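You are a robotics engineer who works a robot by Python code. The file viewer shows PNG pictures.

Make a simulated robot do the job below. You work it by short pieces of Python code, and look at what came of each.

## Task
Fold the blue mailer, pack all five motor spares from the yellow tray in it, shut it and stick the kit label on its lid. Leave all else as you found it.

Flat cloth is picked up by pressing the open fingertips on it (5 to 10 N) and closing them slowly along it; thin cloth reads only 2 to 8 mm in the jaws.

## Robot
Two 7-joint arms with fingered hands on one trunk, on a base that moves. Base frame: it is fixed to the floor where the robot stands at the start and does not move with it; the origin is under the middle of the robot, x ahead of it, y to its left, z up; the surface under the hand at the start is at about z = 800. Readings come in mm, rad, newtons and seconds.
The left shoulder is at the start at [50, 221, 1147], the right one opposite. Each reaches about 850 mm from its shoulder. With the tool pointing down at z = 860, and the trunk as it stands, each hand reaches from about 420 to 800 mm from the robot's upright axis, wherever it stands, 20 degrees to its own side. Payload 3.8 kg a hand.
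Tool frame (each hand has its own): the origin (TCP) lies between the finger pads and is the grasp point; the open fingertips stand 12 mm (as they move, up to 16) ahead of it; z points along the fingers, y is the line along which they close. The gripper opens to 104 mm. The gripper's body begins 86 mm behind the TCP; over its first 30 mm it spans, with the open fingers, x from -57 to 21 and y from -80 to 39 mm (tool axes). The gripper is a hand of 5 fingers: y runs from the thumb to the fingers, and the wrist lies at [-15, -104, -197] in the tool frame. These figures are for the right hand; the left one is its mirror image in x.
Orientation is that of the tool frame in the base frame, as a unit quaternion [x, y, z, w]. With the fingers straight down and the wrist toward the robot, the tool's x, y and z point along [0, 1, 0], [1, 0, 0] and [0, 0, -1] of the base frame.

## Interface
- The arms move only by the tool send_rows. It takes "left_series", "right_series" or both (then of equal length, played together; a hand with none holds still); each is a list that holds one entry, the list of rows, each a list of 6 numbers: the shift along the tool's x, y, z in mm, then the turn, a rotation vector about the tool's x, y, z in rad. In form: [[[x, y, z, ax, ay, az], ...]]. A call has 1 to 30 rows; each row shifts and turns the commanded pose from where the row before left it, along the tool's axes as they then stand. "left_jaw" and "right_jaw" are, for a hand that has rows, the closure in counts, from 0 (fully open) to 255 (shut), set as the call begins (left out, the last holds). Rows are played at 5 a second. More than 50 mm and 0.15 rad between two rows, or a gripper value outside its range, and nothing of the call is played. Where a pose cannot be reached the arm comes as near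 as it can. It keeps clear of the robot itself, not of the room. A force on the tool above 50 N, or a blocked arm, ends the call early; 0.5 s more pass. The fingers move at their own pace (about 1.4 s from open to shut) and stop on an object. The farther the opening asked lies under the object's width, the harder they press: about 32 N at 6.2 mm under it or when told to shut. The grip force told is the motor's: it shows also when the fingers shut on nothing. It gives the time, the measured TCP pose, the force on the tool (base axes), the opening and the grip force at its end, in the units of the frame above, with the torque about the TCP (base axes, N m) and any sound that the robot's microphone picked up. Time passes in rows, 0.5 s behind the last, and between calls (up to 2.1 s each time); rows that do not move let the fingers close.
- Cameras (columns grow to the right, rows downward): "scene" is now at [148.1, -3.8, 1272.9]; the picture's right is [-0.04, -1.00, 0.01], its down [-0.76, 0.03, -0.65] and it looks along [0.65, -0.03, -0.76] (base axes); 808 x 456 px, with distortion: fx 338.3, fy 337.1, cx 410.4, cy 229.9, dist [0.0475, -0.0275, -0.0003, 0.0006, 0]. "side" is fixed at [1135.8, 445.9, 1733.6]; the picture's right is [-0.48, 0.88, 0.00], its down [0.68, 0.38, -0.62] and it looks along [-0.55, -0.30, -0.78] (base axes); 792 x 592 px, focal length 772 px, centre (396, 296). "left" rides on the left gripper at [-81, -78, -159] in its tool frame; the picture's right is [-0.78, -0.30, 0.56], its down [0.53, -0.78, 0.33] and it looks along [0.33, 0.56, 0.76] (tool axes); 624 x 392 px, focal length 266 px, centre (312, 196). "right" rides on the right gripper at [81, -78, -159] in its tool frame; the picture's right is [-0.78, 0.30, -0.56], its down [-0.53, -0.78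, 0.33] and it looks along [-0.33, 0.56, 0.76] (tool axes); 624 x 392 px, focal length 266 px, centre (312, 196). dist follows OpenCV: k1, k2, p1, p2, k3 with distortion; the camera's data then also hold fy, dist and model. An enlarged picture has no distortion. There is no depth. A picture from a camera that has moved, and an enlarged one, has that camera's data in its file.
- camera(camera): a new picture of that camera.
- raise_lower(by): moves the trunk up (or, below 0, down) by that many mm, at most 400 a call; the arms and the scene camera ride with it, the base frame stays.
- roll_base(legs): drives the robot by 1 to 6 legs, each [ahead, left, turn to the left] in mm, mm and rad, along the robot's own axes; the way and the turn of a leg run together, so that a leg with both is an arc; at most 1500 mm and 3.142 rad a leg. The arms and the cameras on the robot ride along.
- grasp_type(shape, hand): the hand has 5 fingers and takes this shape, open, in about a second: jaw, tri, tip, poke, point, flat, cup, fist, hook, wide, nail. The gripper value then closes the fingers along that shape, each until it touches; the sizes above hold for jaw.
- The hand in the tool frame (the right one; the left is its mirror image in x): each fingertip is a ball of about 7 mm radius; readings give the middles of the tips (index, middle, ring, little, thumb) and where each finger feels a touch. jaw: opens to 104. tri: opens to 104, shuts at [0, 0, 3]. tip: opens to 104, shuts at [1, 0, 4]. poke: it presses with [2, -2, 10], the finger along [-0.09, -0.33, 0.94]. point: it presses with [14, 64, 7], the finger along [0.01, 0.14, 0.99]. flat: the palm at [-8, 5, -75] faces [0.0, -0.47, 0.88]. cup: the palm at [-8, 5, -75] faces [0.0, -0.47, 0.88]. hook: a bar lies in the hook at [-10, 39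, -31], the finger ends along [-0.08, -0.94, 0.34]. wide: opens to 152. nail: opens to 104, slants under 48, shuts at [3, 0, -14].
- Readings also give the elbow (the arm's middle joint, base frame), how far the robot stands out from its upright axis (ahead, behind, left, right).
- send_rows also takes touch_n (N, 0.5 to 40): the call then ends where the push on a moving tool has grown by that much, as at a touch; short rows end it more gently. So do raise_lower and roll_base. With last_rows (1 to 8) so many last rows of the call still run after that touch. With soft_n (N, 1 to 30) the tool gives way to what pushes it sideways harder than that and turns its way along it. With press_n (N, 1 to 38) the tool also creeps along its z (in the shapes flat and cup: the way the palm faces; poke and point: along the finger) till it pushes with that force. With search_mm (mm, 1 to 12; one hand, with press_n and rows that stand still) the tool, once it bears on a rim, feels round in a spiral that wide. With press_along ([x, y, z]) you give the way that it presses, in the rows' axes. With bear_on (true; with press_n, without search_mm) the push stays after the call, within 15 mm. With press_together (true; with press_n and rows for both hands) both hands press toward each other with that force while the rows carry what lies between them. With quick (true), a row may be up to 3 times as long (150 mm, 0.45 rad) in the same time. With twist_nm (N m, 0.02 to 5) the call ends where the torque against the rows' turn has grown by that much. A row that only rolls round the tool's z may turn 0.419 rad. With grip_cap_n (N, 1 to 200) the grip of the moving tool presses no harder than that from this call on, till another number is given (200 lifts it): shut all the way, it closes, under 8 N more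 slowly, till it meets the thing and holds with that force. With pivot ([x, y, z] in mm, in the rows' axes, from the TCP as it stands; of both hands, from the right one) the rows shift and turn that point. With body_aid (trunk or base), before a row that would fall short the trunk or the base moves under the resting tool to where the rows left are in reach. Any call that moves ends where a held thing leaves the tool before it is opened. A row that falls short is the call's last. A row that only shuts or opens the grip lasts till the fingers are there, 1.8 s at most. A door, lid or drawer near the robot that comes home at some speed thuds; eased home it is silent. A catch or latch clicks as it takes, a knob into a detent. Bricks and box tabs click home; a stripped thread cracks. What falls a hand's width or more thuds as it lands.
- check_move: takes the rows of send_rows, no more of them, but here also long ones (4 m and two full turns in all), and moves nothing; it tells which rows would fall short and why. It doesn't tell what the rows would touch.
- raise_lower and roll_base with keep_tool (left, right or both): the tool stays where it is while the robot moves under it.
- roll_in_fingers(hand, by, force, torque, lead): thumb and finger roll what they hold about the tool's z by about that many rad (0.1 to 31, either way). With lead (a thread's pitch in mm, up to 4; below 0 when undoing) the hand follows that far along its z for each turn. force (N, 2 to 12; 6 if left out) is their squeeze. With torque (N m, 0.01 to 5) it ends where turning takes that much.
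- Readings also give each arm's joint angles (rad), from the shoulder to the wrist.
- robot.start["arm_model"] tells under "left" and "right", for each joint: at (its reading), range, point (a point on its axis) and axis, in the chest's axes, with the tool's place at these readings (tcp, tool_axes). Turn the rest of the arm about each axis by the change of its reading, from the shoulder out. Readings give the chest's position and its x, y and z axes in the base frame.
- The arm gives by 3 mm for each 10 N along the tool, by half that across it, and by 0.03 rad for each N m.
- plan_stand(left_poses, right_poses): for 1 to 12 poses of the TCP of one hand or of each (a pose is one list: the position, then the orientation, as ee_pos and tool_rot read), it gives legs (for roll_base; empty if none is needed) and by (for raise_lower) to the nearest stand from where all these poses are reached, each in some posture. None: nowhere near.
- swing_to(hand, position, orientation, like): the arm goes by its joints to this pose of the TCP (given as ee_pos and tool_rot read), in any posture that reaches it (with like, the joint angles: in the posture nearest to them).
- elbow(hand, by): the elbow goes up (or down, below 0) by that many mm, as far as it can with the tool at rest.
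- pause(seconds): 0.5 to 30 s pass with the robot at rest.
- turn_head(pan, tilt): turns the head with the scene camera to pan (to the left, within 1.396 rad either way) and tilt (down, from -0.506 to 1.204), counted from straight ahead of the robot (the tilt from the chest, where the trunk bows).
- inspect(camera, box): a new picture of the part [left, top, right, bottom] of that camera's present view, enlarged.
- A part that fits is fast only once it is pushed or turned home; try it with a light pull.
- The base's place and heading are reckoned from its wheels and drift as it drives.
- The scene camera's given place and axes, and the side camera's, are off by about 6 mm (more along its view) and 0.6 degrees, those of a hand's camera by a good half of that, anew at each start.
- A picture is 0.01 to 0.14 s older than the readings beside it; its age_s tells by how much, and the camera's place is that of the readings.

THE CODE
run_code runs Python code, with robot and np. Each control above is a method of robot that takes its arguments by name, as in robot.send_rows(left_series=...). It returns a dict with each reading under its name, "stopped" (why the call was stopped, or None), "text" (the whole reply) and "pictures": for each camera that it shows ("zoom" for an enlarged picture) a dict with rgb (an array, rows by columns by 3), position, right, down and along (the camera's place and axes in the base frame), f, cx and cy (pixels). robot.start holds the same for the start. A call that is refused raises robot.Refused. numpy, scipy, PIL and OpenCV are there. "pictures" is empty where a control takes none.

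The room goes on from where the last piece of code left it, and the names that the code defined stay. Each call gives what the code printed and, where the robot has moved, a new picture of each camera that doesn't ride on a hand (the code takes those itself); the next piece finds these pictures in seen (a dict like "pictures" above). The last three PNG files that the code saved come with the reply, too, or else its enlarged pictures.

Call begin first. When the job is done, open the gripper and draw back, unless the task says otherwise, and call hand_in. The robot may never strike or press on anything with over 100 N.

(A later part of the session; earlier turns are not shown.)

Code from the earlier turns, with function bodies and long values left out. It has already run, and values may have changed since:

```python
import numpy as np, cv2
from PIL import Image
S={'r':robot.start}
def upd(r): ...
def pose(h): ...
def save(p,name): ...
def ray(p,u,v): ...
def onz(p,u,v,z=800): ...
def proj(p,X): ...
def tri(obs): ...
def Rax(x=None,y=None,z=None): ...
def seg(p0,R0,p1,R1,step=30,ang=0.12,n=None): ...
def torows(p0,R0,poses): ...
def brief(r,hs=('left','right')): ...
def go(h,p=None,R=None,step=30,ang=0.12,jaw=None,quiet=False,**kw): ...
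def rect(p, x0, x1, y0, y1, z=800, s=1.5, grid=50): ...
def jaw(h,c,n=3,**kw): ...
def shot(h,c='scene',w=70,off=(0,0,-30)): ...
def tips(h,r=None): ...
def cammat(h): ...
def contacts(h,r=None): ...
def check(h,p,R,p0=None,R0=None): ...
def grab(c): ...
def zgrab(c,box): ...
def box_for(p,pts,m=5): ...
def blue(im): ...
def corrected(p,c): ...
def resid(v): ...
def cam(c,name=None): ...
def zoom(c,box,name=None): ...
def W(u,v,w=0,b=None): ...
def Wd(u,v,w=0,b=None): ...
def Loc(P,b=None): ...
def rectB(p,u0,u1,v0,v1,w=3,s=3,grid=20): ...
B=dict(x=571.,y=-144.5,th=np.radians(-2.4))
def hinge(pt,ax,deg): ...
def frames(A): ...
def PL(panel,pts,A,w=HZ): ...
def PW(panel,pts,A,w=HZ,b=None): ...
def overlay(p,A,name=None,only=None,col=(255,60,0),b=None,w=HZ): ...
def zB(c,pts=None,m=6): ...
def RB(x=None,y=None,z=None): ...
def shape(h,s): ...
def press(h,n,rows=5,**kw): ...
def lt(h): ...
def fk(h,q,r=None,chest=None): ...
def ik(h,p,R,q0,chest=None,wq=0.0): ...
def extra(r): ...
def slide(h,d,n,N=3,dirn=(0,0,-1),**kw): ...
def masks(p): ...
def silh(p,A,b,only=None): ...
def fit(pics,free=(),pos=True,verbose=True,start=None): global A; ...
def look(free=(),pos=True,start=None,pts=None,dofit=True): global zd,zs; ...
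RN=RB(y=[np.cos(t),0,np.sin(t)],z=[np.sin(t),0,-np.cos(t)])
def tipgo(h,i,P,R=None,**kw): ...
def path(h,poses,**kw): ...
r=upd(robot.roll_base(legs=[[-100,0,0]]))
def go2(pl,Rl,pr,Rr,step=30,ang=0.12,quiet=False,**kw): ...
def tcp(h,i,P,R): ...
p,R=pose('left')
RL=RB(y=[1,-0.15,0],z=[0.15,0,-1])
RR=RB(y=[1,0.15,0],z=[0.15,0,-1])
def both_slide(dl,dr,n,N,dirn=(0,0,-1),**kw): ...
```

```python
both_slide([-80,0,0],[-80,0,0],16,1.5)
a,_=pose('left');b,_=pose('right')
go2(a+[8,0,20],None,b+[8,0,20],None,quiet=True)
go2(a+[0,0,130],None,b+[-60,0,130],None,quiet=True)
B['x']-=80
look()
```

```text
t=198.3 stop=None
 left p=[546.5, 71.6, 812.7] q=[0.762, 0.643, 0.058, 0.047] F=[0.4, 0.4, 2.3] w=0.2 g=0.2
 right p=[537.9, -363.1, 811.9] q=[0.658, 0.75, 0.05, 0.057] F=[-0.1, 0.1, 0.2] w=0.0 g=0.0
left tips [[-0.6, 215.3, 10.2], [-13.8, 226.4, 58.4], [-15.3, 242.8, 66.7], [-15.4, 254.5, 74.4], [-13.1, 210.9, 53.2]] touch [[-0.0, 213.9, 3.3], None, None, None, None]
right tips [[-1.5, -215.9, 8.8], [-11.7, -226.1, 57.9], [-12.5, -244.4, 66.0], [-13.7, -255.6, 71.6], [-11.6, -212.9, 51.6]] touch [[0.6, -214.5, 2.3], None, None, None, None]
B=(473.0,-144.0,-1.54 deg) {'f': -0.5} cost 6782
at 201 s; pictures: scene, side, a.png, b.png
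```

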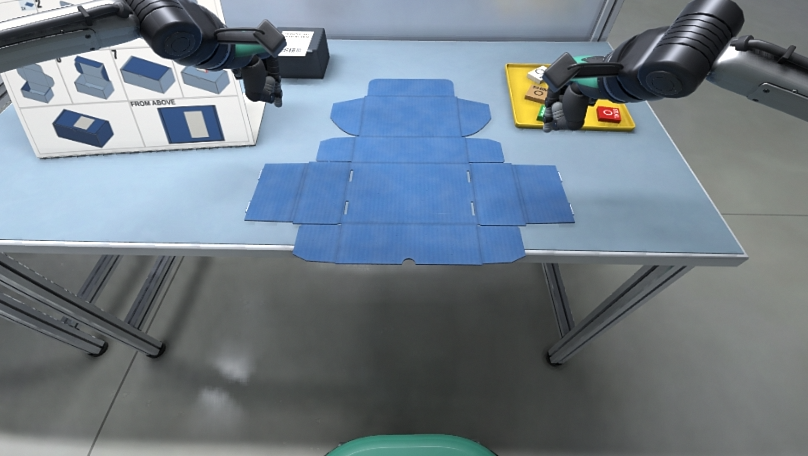

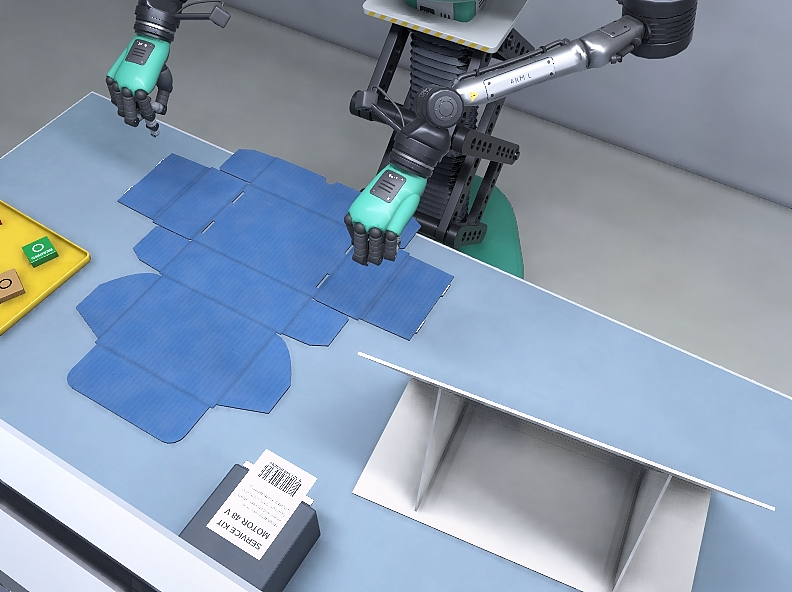

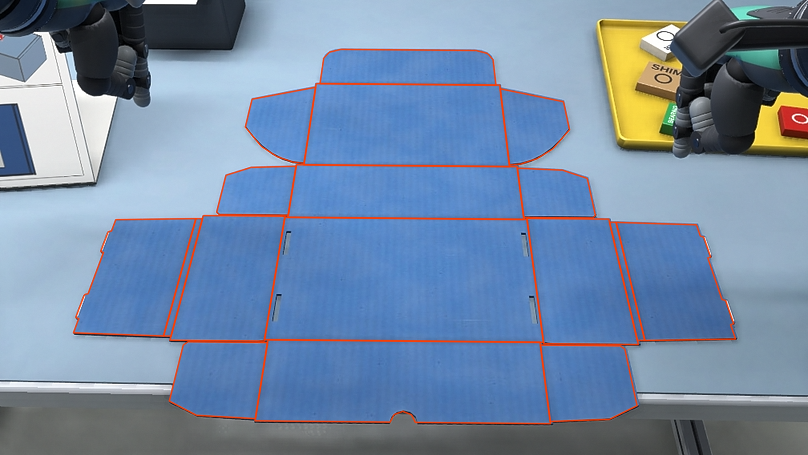

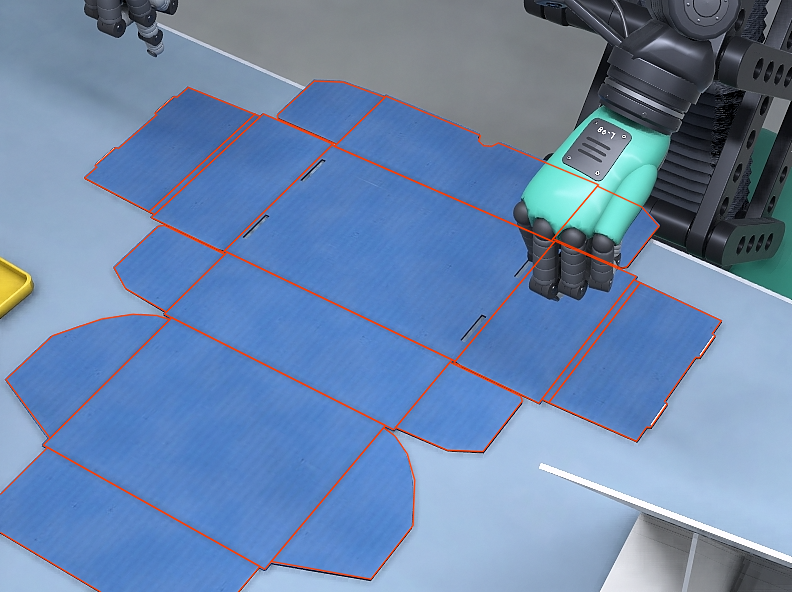

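```python
RH=RB(y=[0,-1,0],z=[0,0,-1])
go('left',W(15,60,130),RH,quiet=True); shape('left','jaw')
go('left',W(15,45,22),RH,quiet=True)
go('left',W(15,45,5),RH,step=3,touch_n=3,quiet=True)
press('left',26,8,bear_on=True); lt('left')
def RT(deg):
    t=np.radians(deg);return RB(y=[np.cos(t),0,np.sin(t)],z=[np.sin(t),0,-np.cos(t)])
go('right',W(-120,-120,130),RT(20),quiet=True); shape('right','nail'); jaw('right',145,5)
tipgo('right',4,W(-178,-80,40),RT(38));
tipgo('right',4,W(-178,-80,-12),RT(38),touch_n=4);lt('right')
tipgo('right',4,W(-145,-80,-12),RT(38),touch_n=4,step=5);lt('right')
cam('right','a.png')
```

```text
t=210.4 stop=None
 left p=[490.4, -98.5, 812.1] q=[1.0, -0.012, 0.007, 0.015] F=[-2.6, 7.4, 27.4] w=93.6 g=0.2
left tips [[10.0, -13.0, 11.3], [28.6, -13.7, 10.3], [43.3, -13.5, 13.8], [59.6, -9.1, 32.5], [16.2, 104.0, 9.6]] touch [None, [24.6, -16.3, 3.6], None, None, [13.2, 111.6, 3.6]]
t=218.6 stop=None
 right p=[326.3, -220.7, 845.3] q=[0.676, 0.66, 0.228, 0.237] F=[-0.7, 0.5, 0.0] w=44.7 g=0.0
  > left_still pressing with: 26
t=222.0 stop=None
 right p=[327.0, -219.0, 797.3] q=[0.677, 0.66, 0.228, 0.231] F=[-0.9, 0.5, 0.3] w=44.7 g=0.1
  > left_still pressing with: 26
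right tips [[-129.1, -78.0, 27.2], [-175.8, -88.3, 31.9], [-183.3, -104.9, 36.5], [-188.1, -116.2, 41.2], [-176.6, -78.6, -9.2]] touch None
t=224.1 stop=None
 right p=[357.4, -222.1, 793.0] q=[0.676, 0.661, 0.225, 0.235] F=[0.3, 0.0, 0.0] w=44.7 g=0.1
  > left_still pressing with: 26
right tips [[-98.7, -80.0, 22.9], [-145.4, -90.2, 27.6], [-152.9, -106.7, 32.4], [-157.8, -118.0, 37.2], [-146.1, -80.9, -13.6]] touch None
at 225 s; pictures: scene, side, a.png
```

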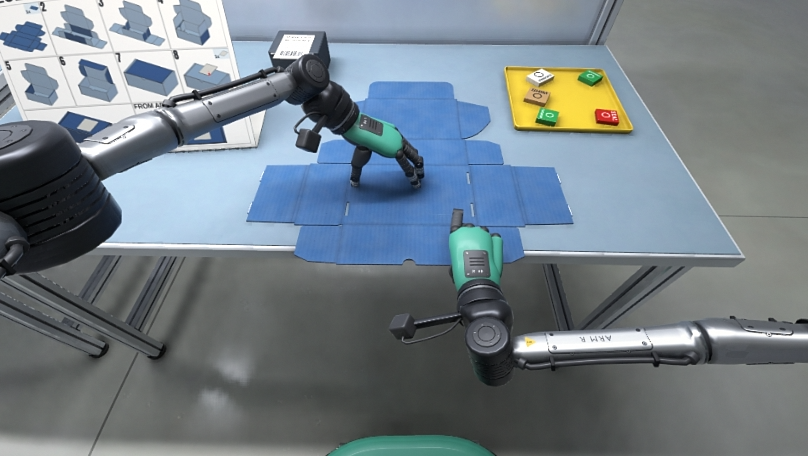

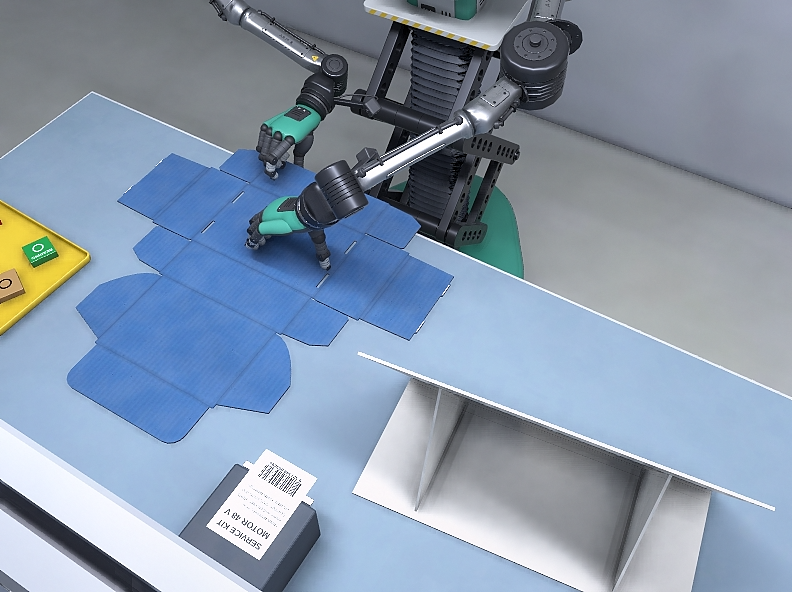

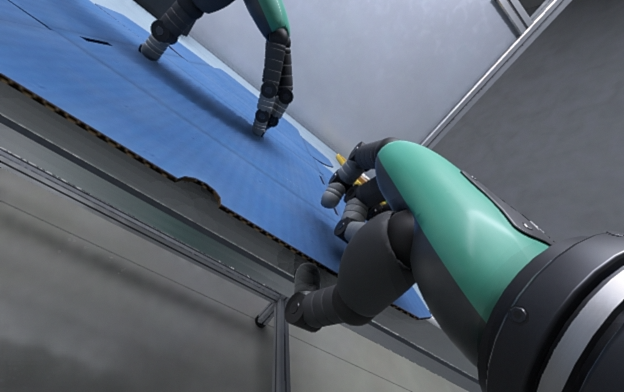

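```python
def meanF(h,s=0.6):
    r=upd(robot.pause(seconds=s)); return np.array(r.get(h+'_mean force',r[h+'_wrist_force']))
def fw(th,v=-80,r=68,d=9.5):
    a=np.radians(th); return W(-76.5-r*np.cos(a)-d*np.sin(a),v,1.5+r*np.sin(a)-d*np.cos(a))
def fpath(t0,t1,step=5,v=-80):
    n=max(1,int(abs(t1-t0)/step)); out=[]
    for th in np.linspace(t0,t1,n+1)[1:]:
        R=RT(np.interp(th,[10,60],[38,20])); out.append((tcp('right',4,fw(th,v),R),R))
    return out
prev=-3
for th in (10,20,30,45,60,75,90):
    p0,R0=pose('right'); r=upd(robot.send_rows(right_series=[torows(p0,R0,fpath(prev,th))])); prev=th
    F=meanF('right'); a=np.radians(th); L=Loc(tips('right')[4])
    print(th,r['stopped'],F.round(1),'Fperp %.1f'%(-(F[0]*np.sin(a)+F[2]*np.cos(a))),L.round(1),S['r'].get('right_touch'),S['r']['left_wrist_force'])
look(['f'],start={'f':90})
```

```text
10 None [-0.2 -0.2 -1.4] Fperp 1.5 [-145.1  -78.1    1.9] [None, None, None, None, [2.3, -25.9, -19.2]] [-2.3, 4.3, 26.1]
20 None [-0.6  1.  -3.5] Fperp 3.5 [-145.7  -82.3   16.5] [None, None, None, None, [0.9, -26.4, -17.3]] [-2.5, 4.5, 26.2]
30 None [-3.8 -1.6 -3.1] Fperp 4.5 [-139.4  -79.5   25.8] [None, None, None, None, [0.9, -24.1, -17.6]] [-2.0, 3.4, 25.2]
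45 None [-1.5 -0.6 -4.5] Fperp 4.3 [-131.1  -80.6   42.4] [None, None, None, None, [0.9, -24.9, -17.0]] [-0.9, 4.3, 25.9]
60 None [-2.2 -0.8 -3.3] Fperp 3.6 [-119.7  -79.6   56.5] [None, None, None, None, [1.8, -23.6, -16.2]] [-2.1, 4.7, 25.5]
75 None [-3.2 -0.6 -2.6] Fperp 3.7 [-102.8  -79.1   65.2] [None, None, None, None, [1.1, -24.7, -13.8]] [-2.1, 5.3, 25.6]
90 None [-3.3  0.  -1.7] Fperp 3.3 [-85.7 -79.8  70.5] [None, None, None, None, [-2.4, -24.6, -6.9]] [-1.3, 3.2, 26.0]
B=(473.5,-144.0,-1.40 deg) {'f': 92.5} cost 7475
at 244 s; pictures: scene, side, a.png, b.png
```

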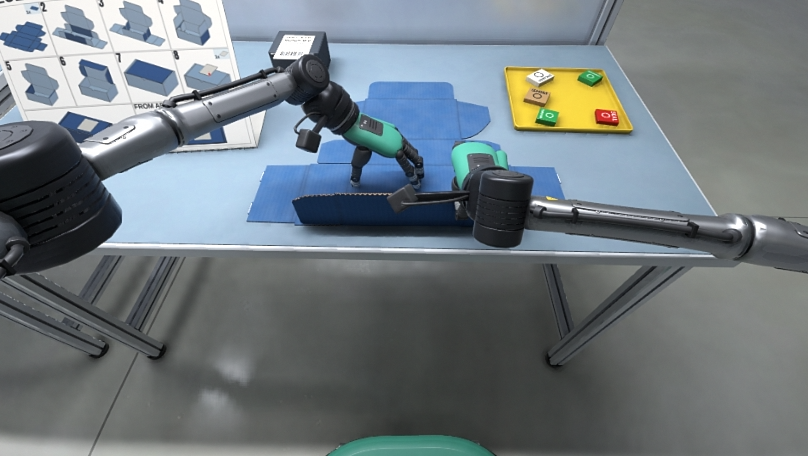

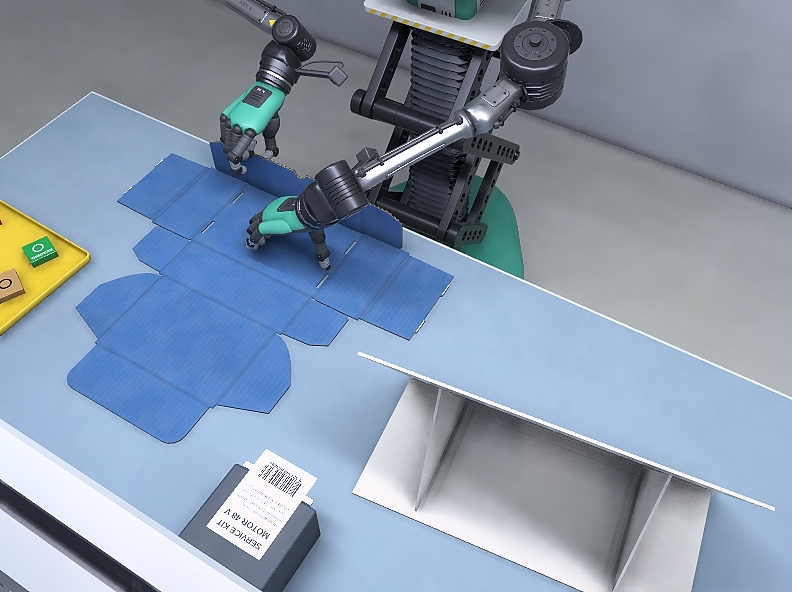

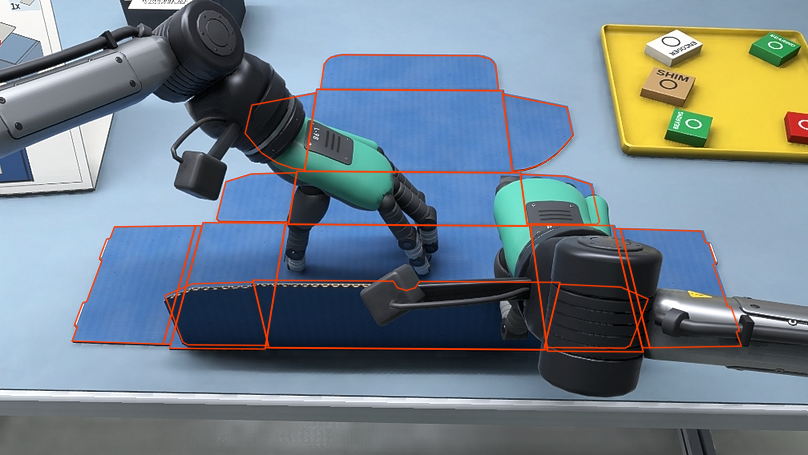

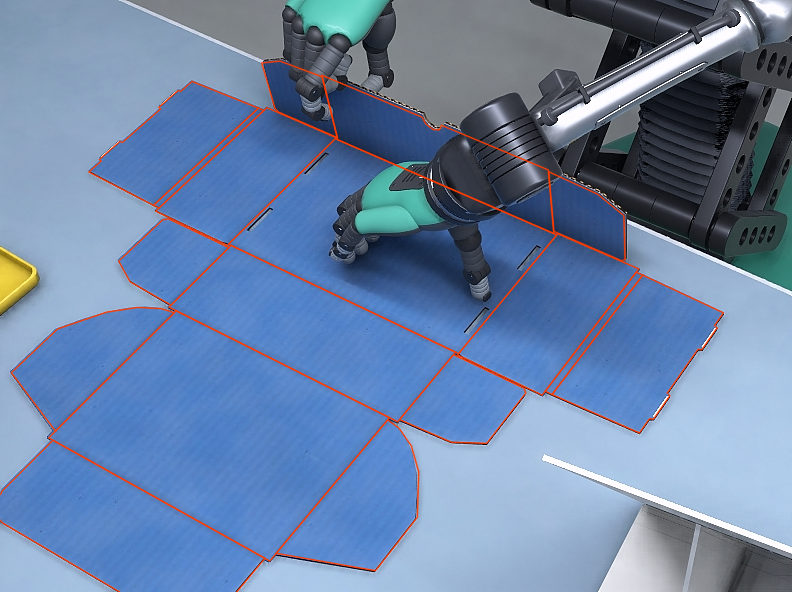

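```python
path('right',fpath(90,50))
look(['f'],pos=False,start={'f':70})
upd(robot.pause(seconds=5))
look(['f'],pos=False)
```

```text
t=248.3 stop=None
 right p=[378.4, -222.1, 844.8] q=[0.699, 0.685, 0.143, 0.147] F=[0.4, -0.3, 0.8] w=44.9 g=0.1
  > left_still pressing with: 26
right tips [[-71.4, -79.3, 70.2], [-115.5, -89.6, 86.2], [-121.8, -105.9, 93.7], [-125.2, -117.4, 98.5], [-128.0, -79.2, 45.9]] touch [None, None, [-114.3, -107.6, 74.4], None, None]
B=(473.5,-144.0,-1.40 deg) {'f': 63.8} cost 7527
B=(473.5,-144.0,-1.40 deg) {'f': 63.8} cost 7562
at 259 s; pictures: scene, side, a.png, b.png
```

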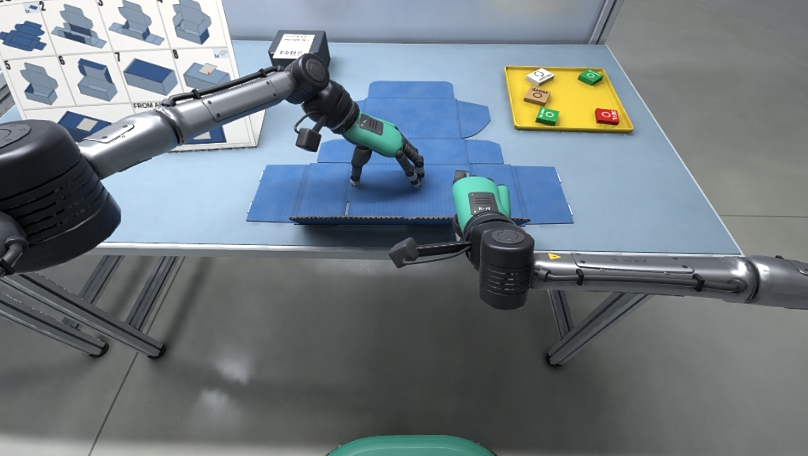

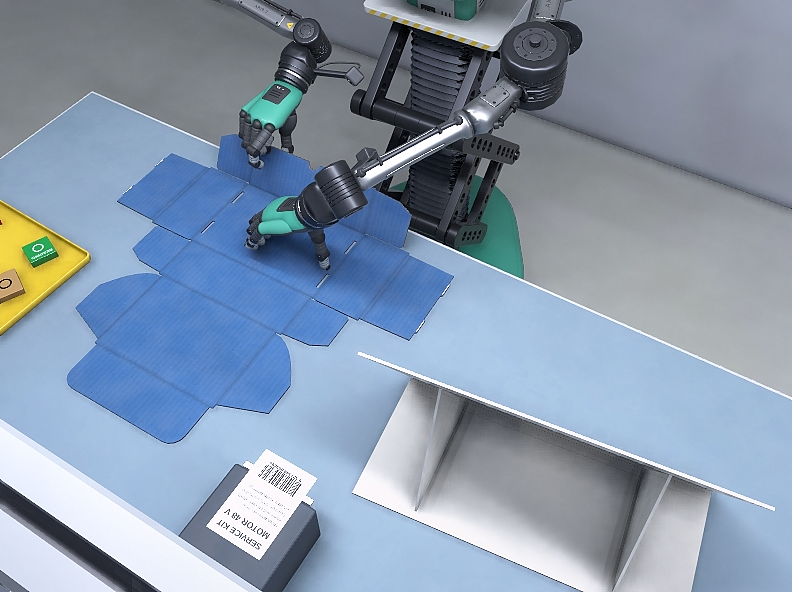

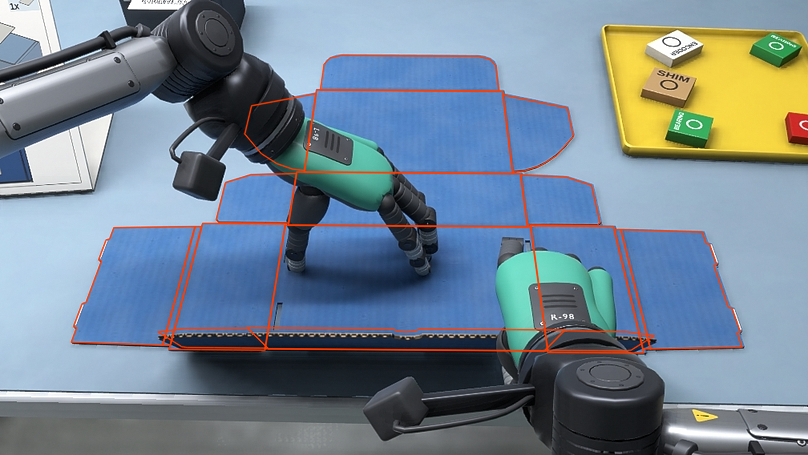

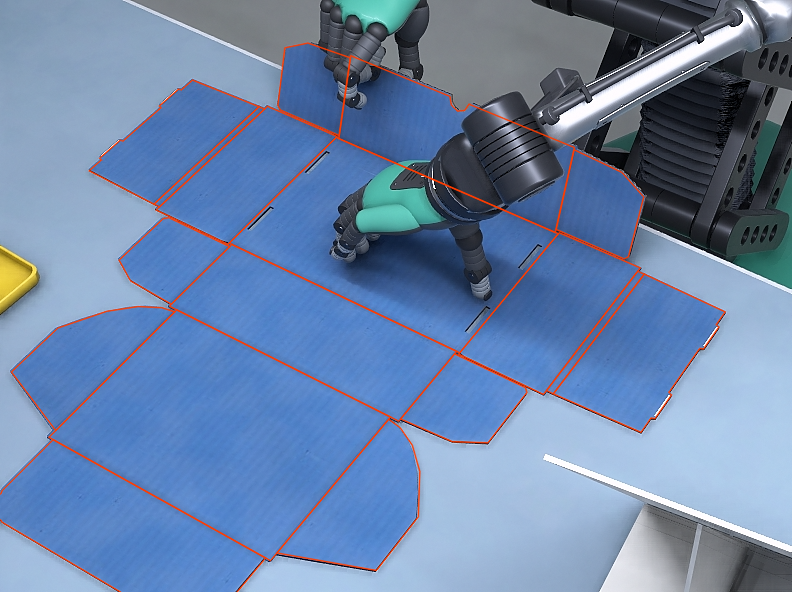

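```python
path('right',fpath(50,110))
print(meanF('right'))
look(['f'],pos=False,start={'f':112})
path('right',fpath(110,75))
look(['f'],pos=False,start={'f':88})
```

```text
t=263.5 stop=None
 right p=[442.8, -226.4, 864.7] q=[0.705, 0.687, 0.12, 0.126] F=[-3.9, -0.5, 0.1] w=45.0 g=0.1
  > left_still pressing with: 26
right tips [[-5.4, -82.1, 88.6], [-48.4, -92.1, 107.5], [-53.4, -107.1, 114.1], [-57.4, -119.8, 120.4], [-61.9, -82.1, 68.9]] touch [None, None, None, None, [-55.2, -85.4, 61.9]]
[-3.73  0.24 -0.26]
B=(473.5,-144.0,-1.40 deg) {'f': 112.8} cost 6533
t=269.2 stop=None
 right p=[402.6, -223.6, 859.6] q=[0.707, 0.686, 0.122, 0.122] F=[0.7, 0.4, -0.3] w=44.7 g=0.0
  > left_still pressing with: 26
right tips [[-45.6, -80.5, 83.5], [-88.6, -90.6, 102.3], [-93.6, -105.6, 108.9], [-97.6, -118.5, 115.0], [-102.2, -80.3, 63.9]] touch None
B=(473.5,-144.0,-1.40 deg) {'f': 85.2} cost 7292
at 271 s; pictures: scene, side, a.png, b.png
```

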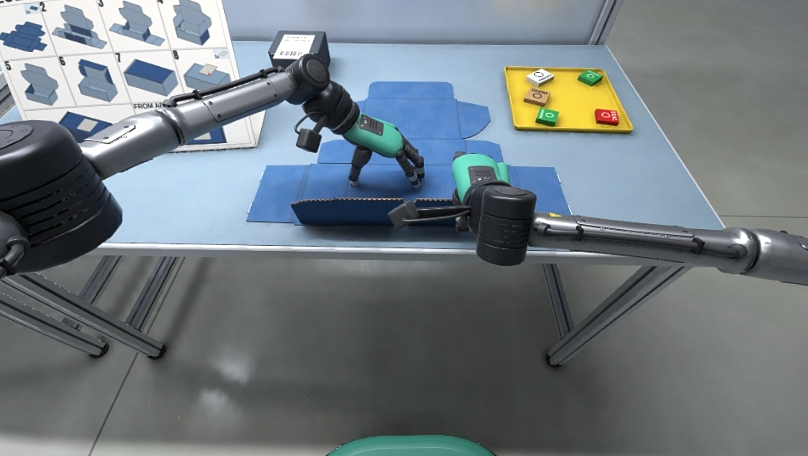

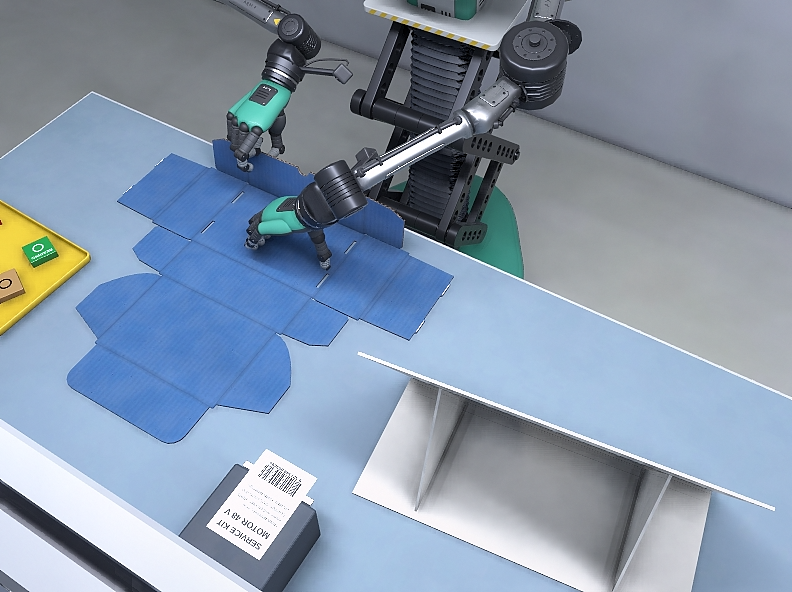

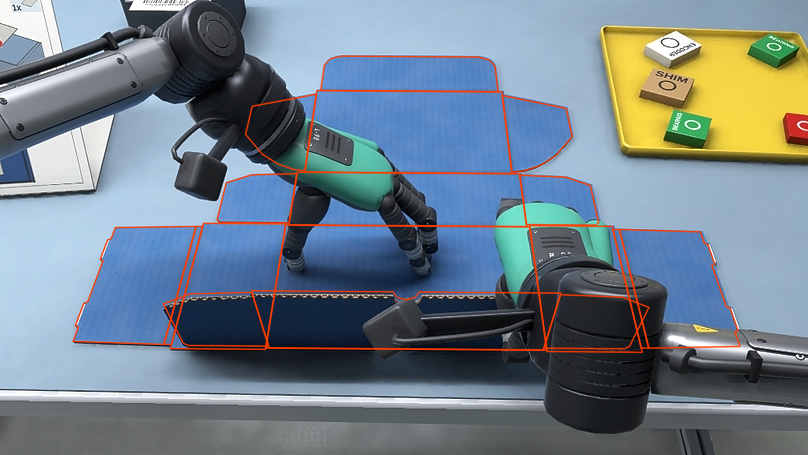

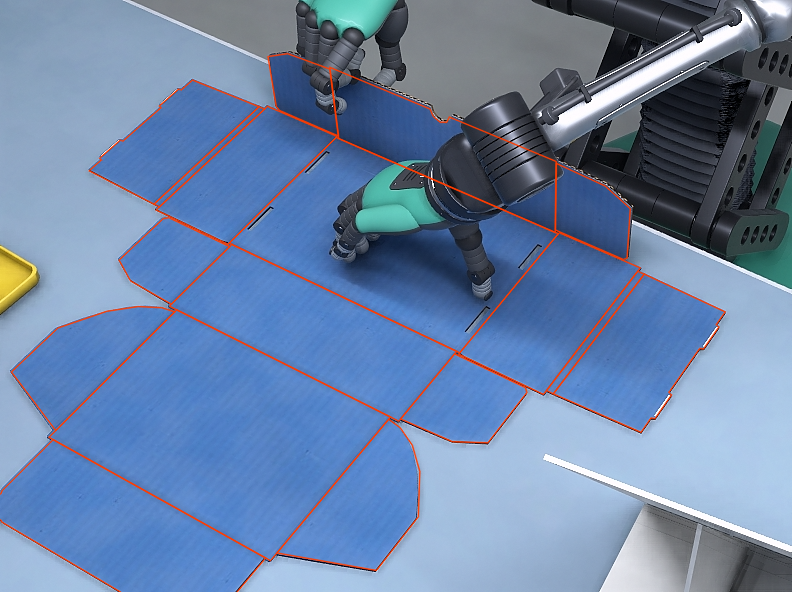

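```python
path('right',fpath(75,115.5))
print(meanF('right'))
path('right',fpath(115,80))
p,R=pose('right'); go('right',p+[0,0,60],quiet=True)
look(['f'],pos=False,start={'f':90})
```

```text
t=275.4 stop=None
 right p=[447.7, -223.0, 865.3] q=[0.703, 0.69, 0.12, 0.125] F=[-3.1, -0.1, 0.0] w=44.8 g=0.1
  > left_still pressing with: 26
right tips [[-0.5, -78.4, 89.2], [-43.5, -88.7, 108.1], [-48.4, -103.7, 114.8], [-52.3, -116.5, 121.0], [-57.1, -78.9, 69.5]] touch [None, None, None, None, [-49.4, -82.6, 62.7]]
[-2.58  0.39  0.45]
t=278.3 stop=None
 right p=[407.3, -223.8, 861.4] q=[0.705, 0.688, 0.122, 0.123] F=[0.0, -0.1, 0.4] w=44.8 g=0.0
  > left_still pressing with: 26
right tips [[-40.9, -80.4, 85.3], [-83.9, -90.7, 104.1], [-88.8, -105.7, 110.7], [-92.8, -118.6, 116.9], [-97.5, -80.5, 65.6]] touch None
B=(473.5,-144.0,-1.40 deg) {'f': 88.8} cost 5754
at 282 s; pictures: scene, side, a.png, b.png
```

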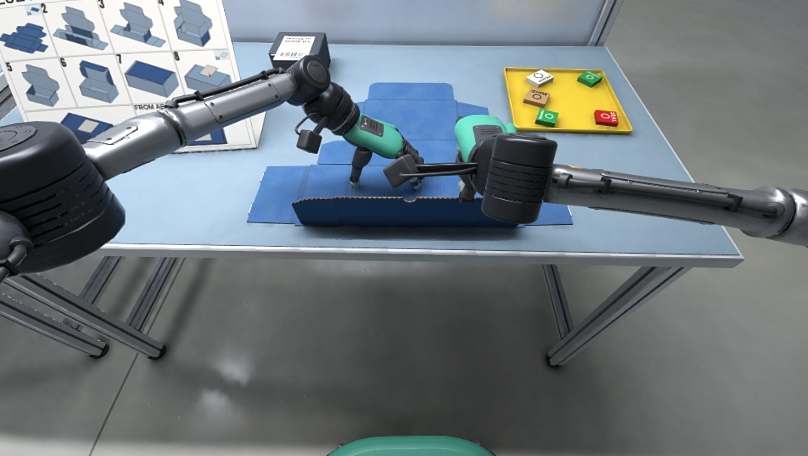

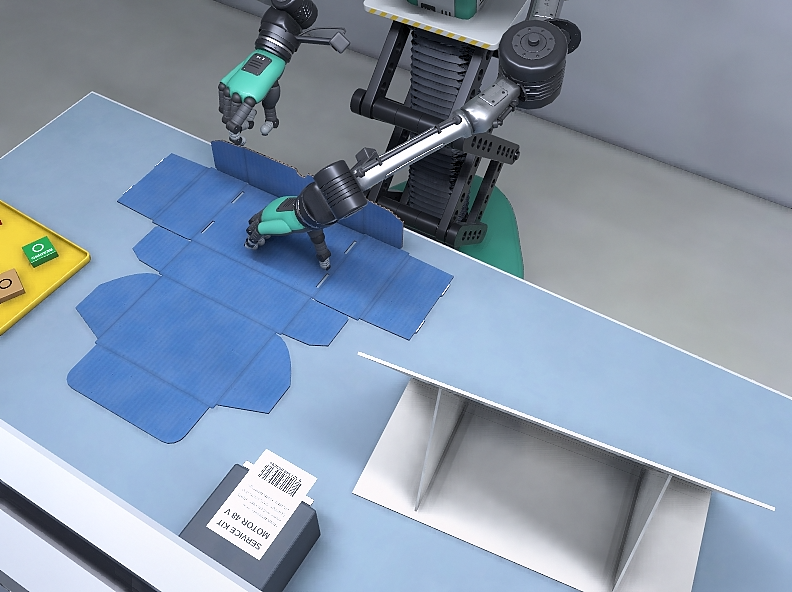

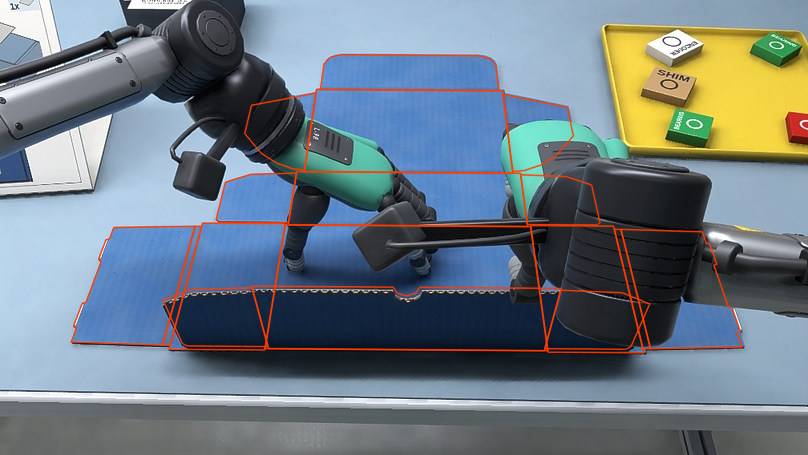

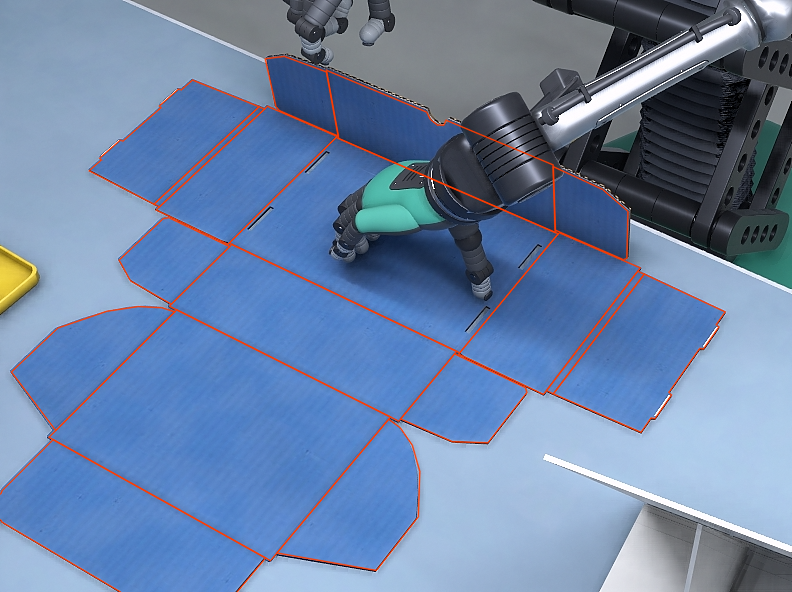

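```python
p,R=pose('left'); go('left',p+[0,0,30],quiet=True); go('left',W(60,150,140),quiet=True)
shape('right','jaw'); jaw('right',150,4)
Rg=RT(0)
go('right',W(-76.5,8,125),Rg,quiet=True)
go('right',W(-76.5,8,62),Rg,touch_n=3)
r=jaw('right',255,8,grip_cap_n=8); brief(r,['right']); lt('right')
p,R=pose('right')
go('right',p+Wd(-78,0,0),step=8)
r=jaw('right',150,4); p,R=pose('right'); go('right',p+[0,0,70],quiet=True); go('right',p+[20,-200,110],quiet=True)
B['x']-=78;B['y']+=2
look(['f'])
ps=cam('scene')
```

```text
t=296.6 stop=None
 right p=[398.1, -134.6, 863.5] q=[0.715, 0.699, 0.0, -0.001] F=[-0.3, 0.1, 0.6] w=43.0 g=0.0
t=300.3 stop=None
 right p=[398.2, -134.6, 863.3] q=[0.715, 0.699, 0.001, 0.0] F=[0.0, 0.1, -0.1] w=1.9 g=7.9
right tips [[-73.0, 14.6, 58.7], [-70.8, -3.1, 61.4], [-72.0, -19.8, 61.6], [-73.4, -35.2, 75.2], [-86.9, 7.2, 59.9]] touch [[-77.5, 12.4, 59.8], None, [-77.0, -20.7, 62.7], None, [-80.6, 8.0, 61.6]]
t=303.0 stop=None
 right p=[321.5, -132.7, 862.6] q=[0.715, 0.7, 0.001, 0.0] F=[0.3, 0.0, 0.3] w=1.8 g=8.1
B=(402.5,-149.0,-5.26 deg) {'f': 83.0} cost 7330
at 313 s; pictures: scene, side, a.png, b.png
```

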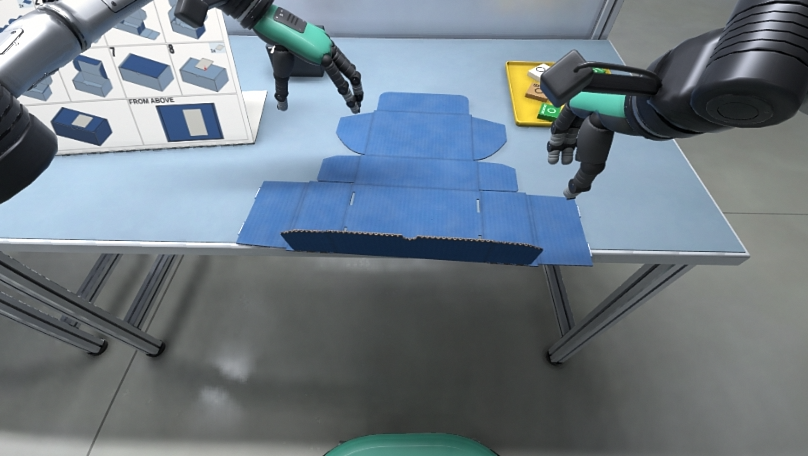

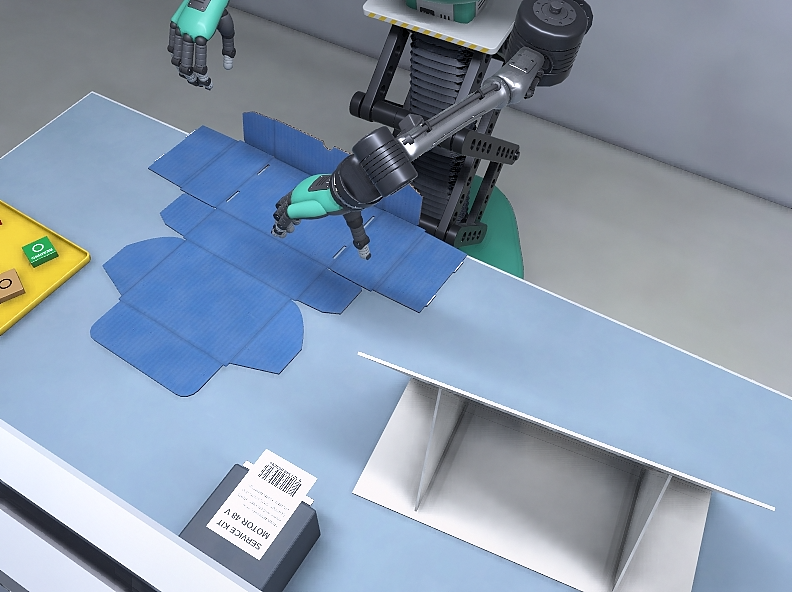

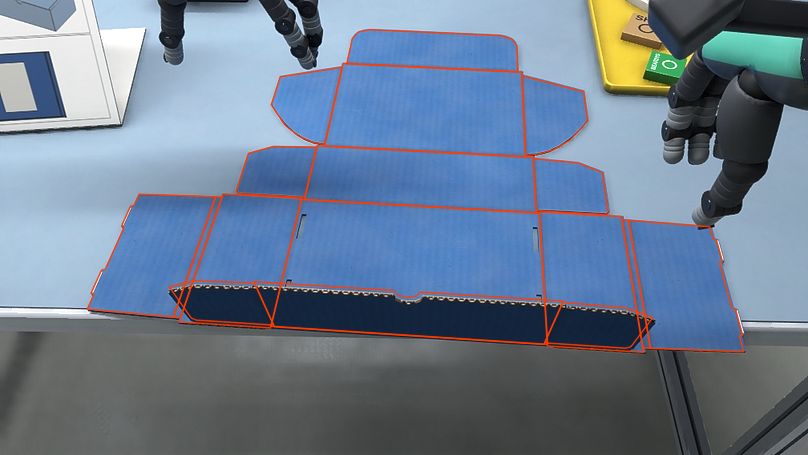

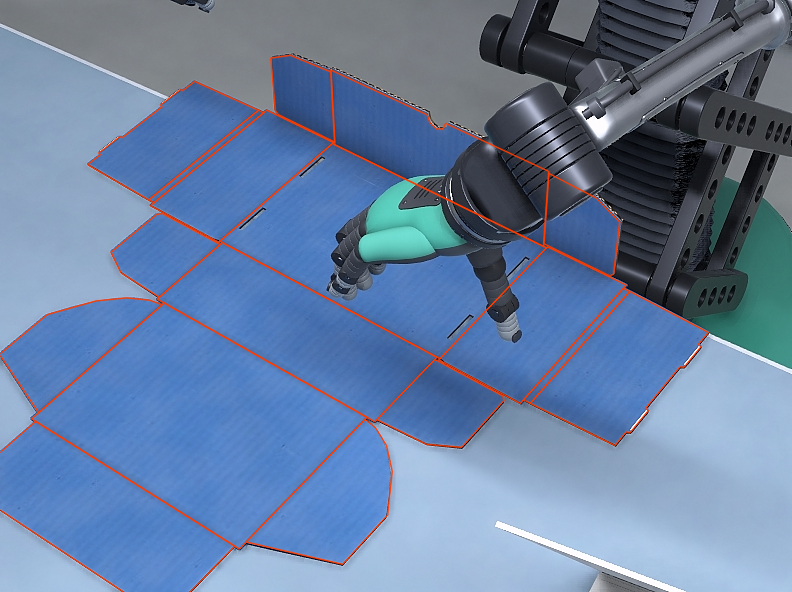

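```python
MCP=np.array([[10,20,-72],[-9,24,-70],[-27,19,-74],[-44,8,-80]],float)
TIPS={'jaw':[[6,59,3],[-11,59,4],[-28,60,0],[-43,57,-19],[0,-60,2]],
'poke':[[2,3,4],[-9,-3,-45],[-25,-7,-53],[-38,-8,-59],[10,0,-40]],
'point':[[14,61,1],[-10,-8,-52],[-25,-10,-57],[-38,-10,-62],[18,33,-26]],
'flat':[[12,94,-23],[-11,100,-13],[-32,89,-15],[-54,67,-28],[42,56,-47]],
'hook':[[8,33,-17],[-10,39,-8],[-30,34,-13],[-47,25,-30],[49,50,-43]],
'nail':[[2,30,-14],[-9,-4,-47],[-25,-7,-55],[-37,-8,-62],[2,-30,-15]]}
def bend(a,t,l1,l2,sgn):
    d=t-a;L=np.linalg.norm(d);e=d/L
    if L>=l1+l2-0.5: return a+e*L*l1/(l1+l2)
    x=(l1*l1-l2*l2+L*L)/(2*L);hh=np.sqrt(max(0,l1*l1-x*x));n=np.array([0,e[2],-e[1]]);n/=np.linalg.norm(n)
    return a+e*x+sgn*n*hh
def handsph(h,tp):
    if isinstance(tp,str): tp=np.array(TIPS[tp],float)
    else: tp=np.array(tp,float)*([-1,1,1] if h=='left' else [1,1,1])
    out=[];tag=[]
    def cap(a,b,r0,r1,n,t):
        for s in np.linspace(0,1,n): out.append(list(np.array(a)*(1-s)+np.array(b)*s)+[r0*(1-s)+r1*s]);tag.append(t)
    for i in range(4):
        L=np.linalg.norm(tp[i]-MCP[i]); k=[1,1.04,1,0.88][i]
        l2=np.interp(L,[35,86*k],[34,42])*k
        pip=bend(MCP[i],tp[i],44*k,l2,1); dip=bend(pip,tp[i],25*k,18*k,1)
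        cap(MCP[i],pip,10,10,4,'f%d'%i);cap(pip,dip,9,9,3,'f%d'%i);cap((dip+tp[i])/2,tp[i],7.5,7.5,2,'t%d'%i)
        cap(MCP[i]+[(-15-MCP[i][0])*0.15,-10,-10],[MCP[i][0]*0.6-6,-40,-130],15,20,5,'palm')
    tb=np.array([5,-33,-103.]);L=np.linalg.norm(tp[4]-tb)
    m=bend(tb,tp[4],45,np.interp(L,[65,108],[48,63]),-1);ip=bend(m,tp[4],36,28,-1)
    cap(tb,m,19,15,4,'th');cap(m,ip,11,11,3,'th');cap((ip+tp[4])/2,tp[4],8.5,8.5,2,'t4')
    cap([-15,-55,-148],[-15,-104,-197],38,45,3,'wrist');cap([81,-80,-162],[84,-86,-170],20,20,2,'cam');cap([20,-85,-178],[70,-85,-170],8,8,4,'cam')
    o=np.array(out)
    if h=='left': o[:,0]*=-1
    return o,tag
def drawhand(im,p,h):
    o,tag=handsph(h,S['r'][h+'_fingertips']);P,R=pose(h);X=P+R.apply(o[:,:3]);uv=proj(p,X);dep=(X-p['position'])@p['along']
    for (u,v),r_,d in zip(uv,o[:,3],dep):
        if d>30: cv2.circle(im,(int(u),int(v)),int(r_*p['f']/d),(255,255,0),1,cv2.LINE_AA)
    return im
shape('left','poke');shape('right','point')
go('right',W(60,-150,190),RB(y=[0.2,1,0],z=[0.4,0,-1]),quiet=True)
go('left',W(90,120,170),RB(y=[0.2,-1,0],z=[0.4,0,-1]),quiet=True)
for c,n in(('scene','a.png'),('side','b.png')):
    pts=[pose(h)[0]+pose(h)[1].apply(o) for h in('left','right') for o in([0,70,20],[0,-150,-240],[90,-80,-160],[-90,-80,-160])]
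    z=zB(c,pts); im=z['rgb'].copy(); drawhand(im,z,'left');drawhand(im,z,'right'); Image.fromarray(cv2.resize(im,None,fx=1.5,fy=1.5,interpolation=cv2.INTER_CUBIC)).save(n)
```

```text
at 322 s; pictures: scene, side, a.png, b.png
```

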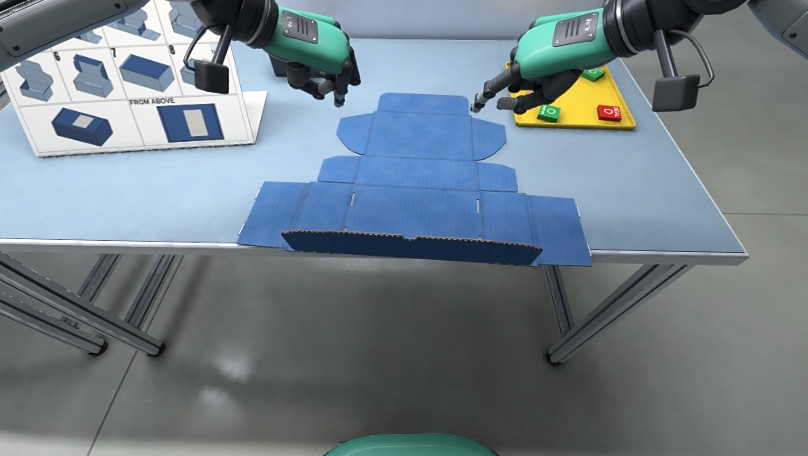

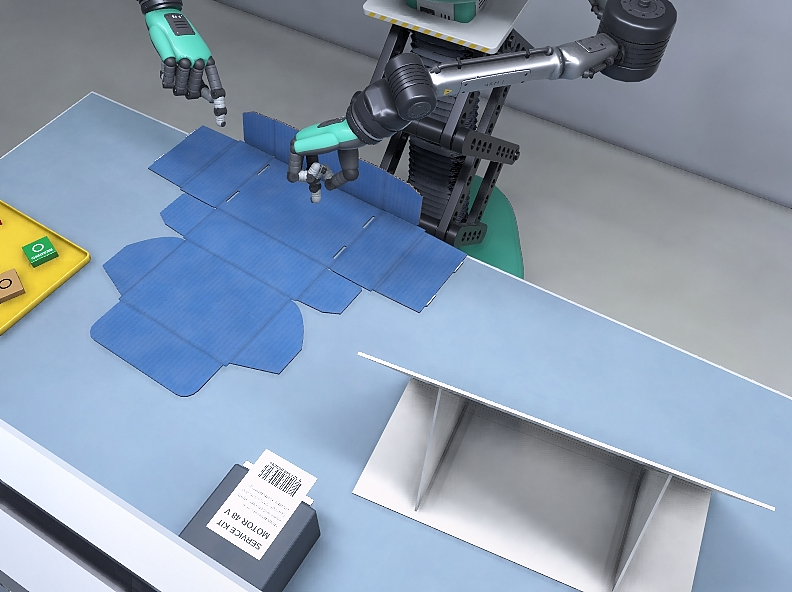

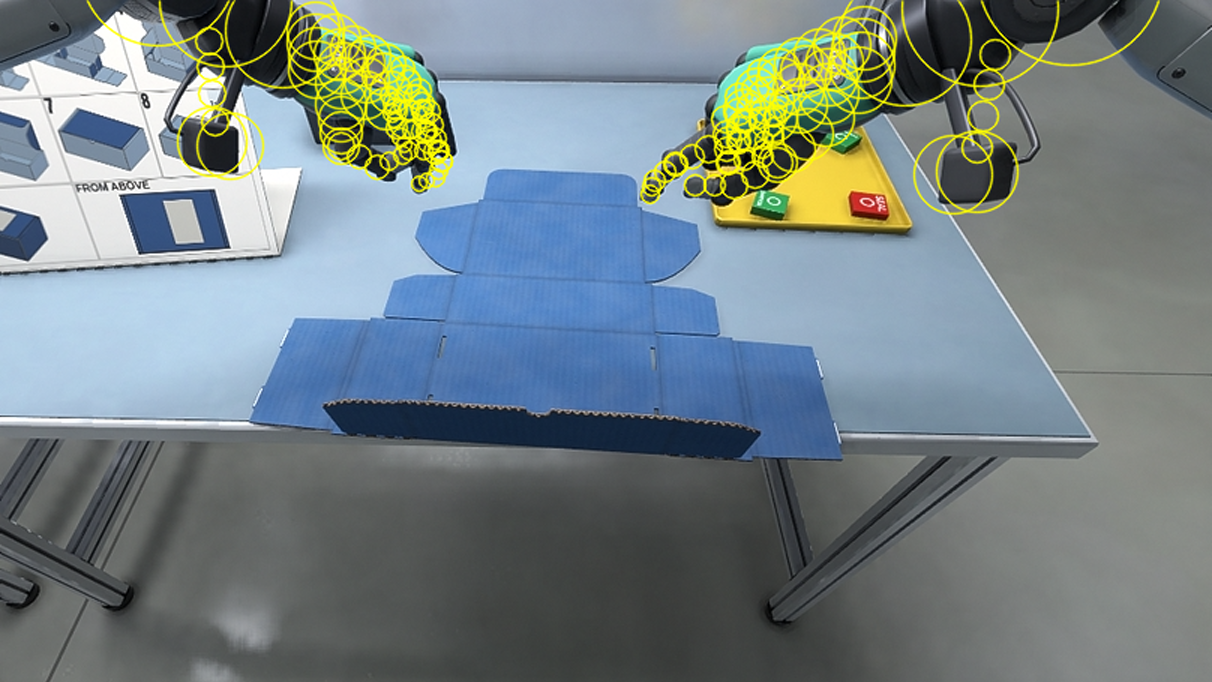

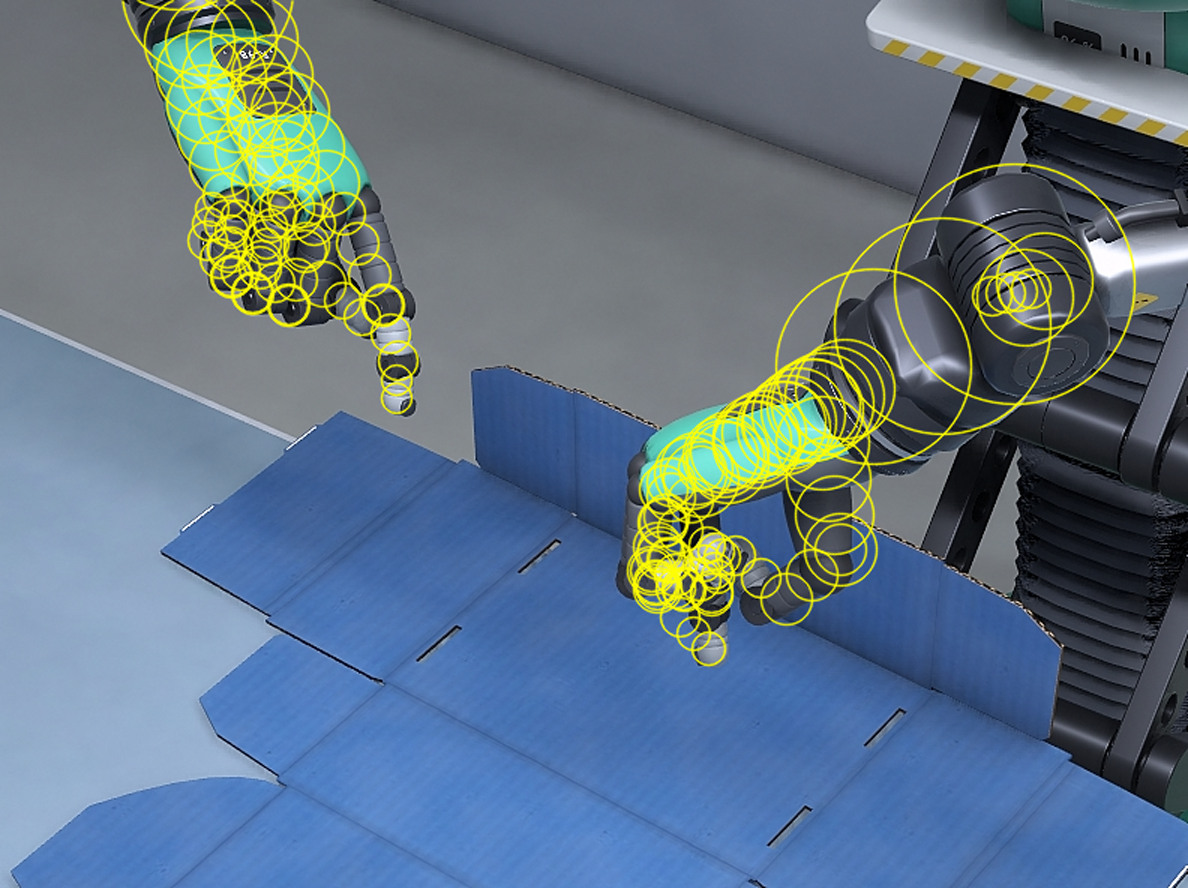

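```python
MCP[:,1]+=5
from matplotlib.path import Path as MPath
```

```text
Traceback (most recent call last):
  File "code40", line 3, in <module>
    from matplotlib.path import Path as MPath
ModuleNotFoundError: No module named 'matplotlib'
at 322 s; pictures: none, as the robot has not moved
```

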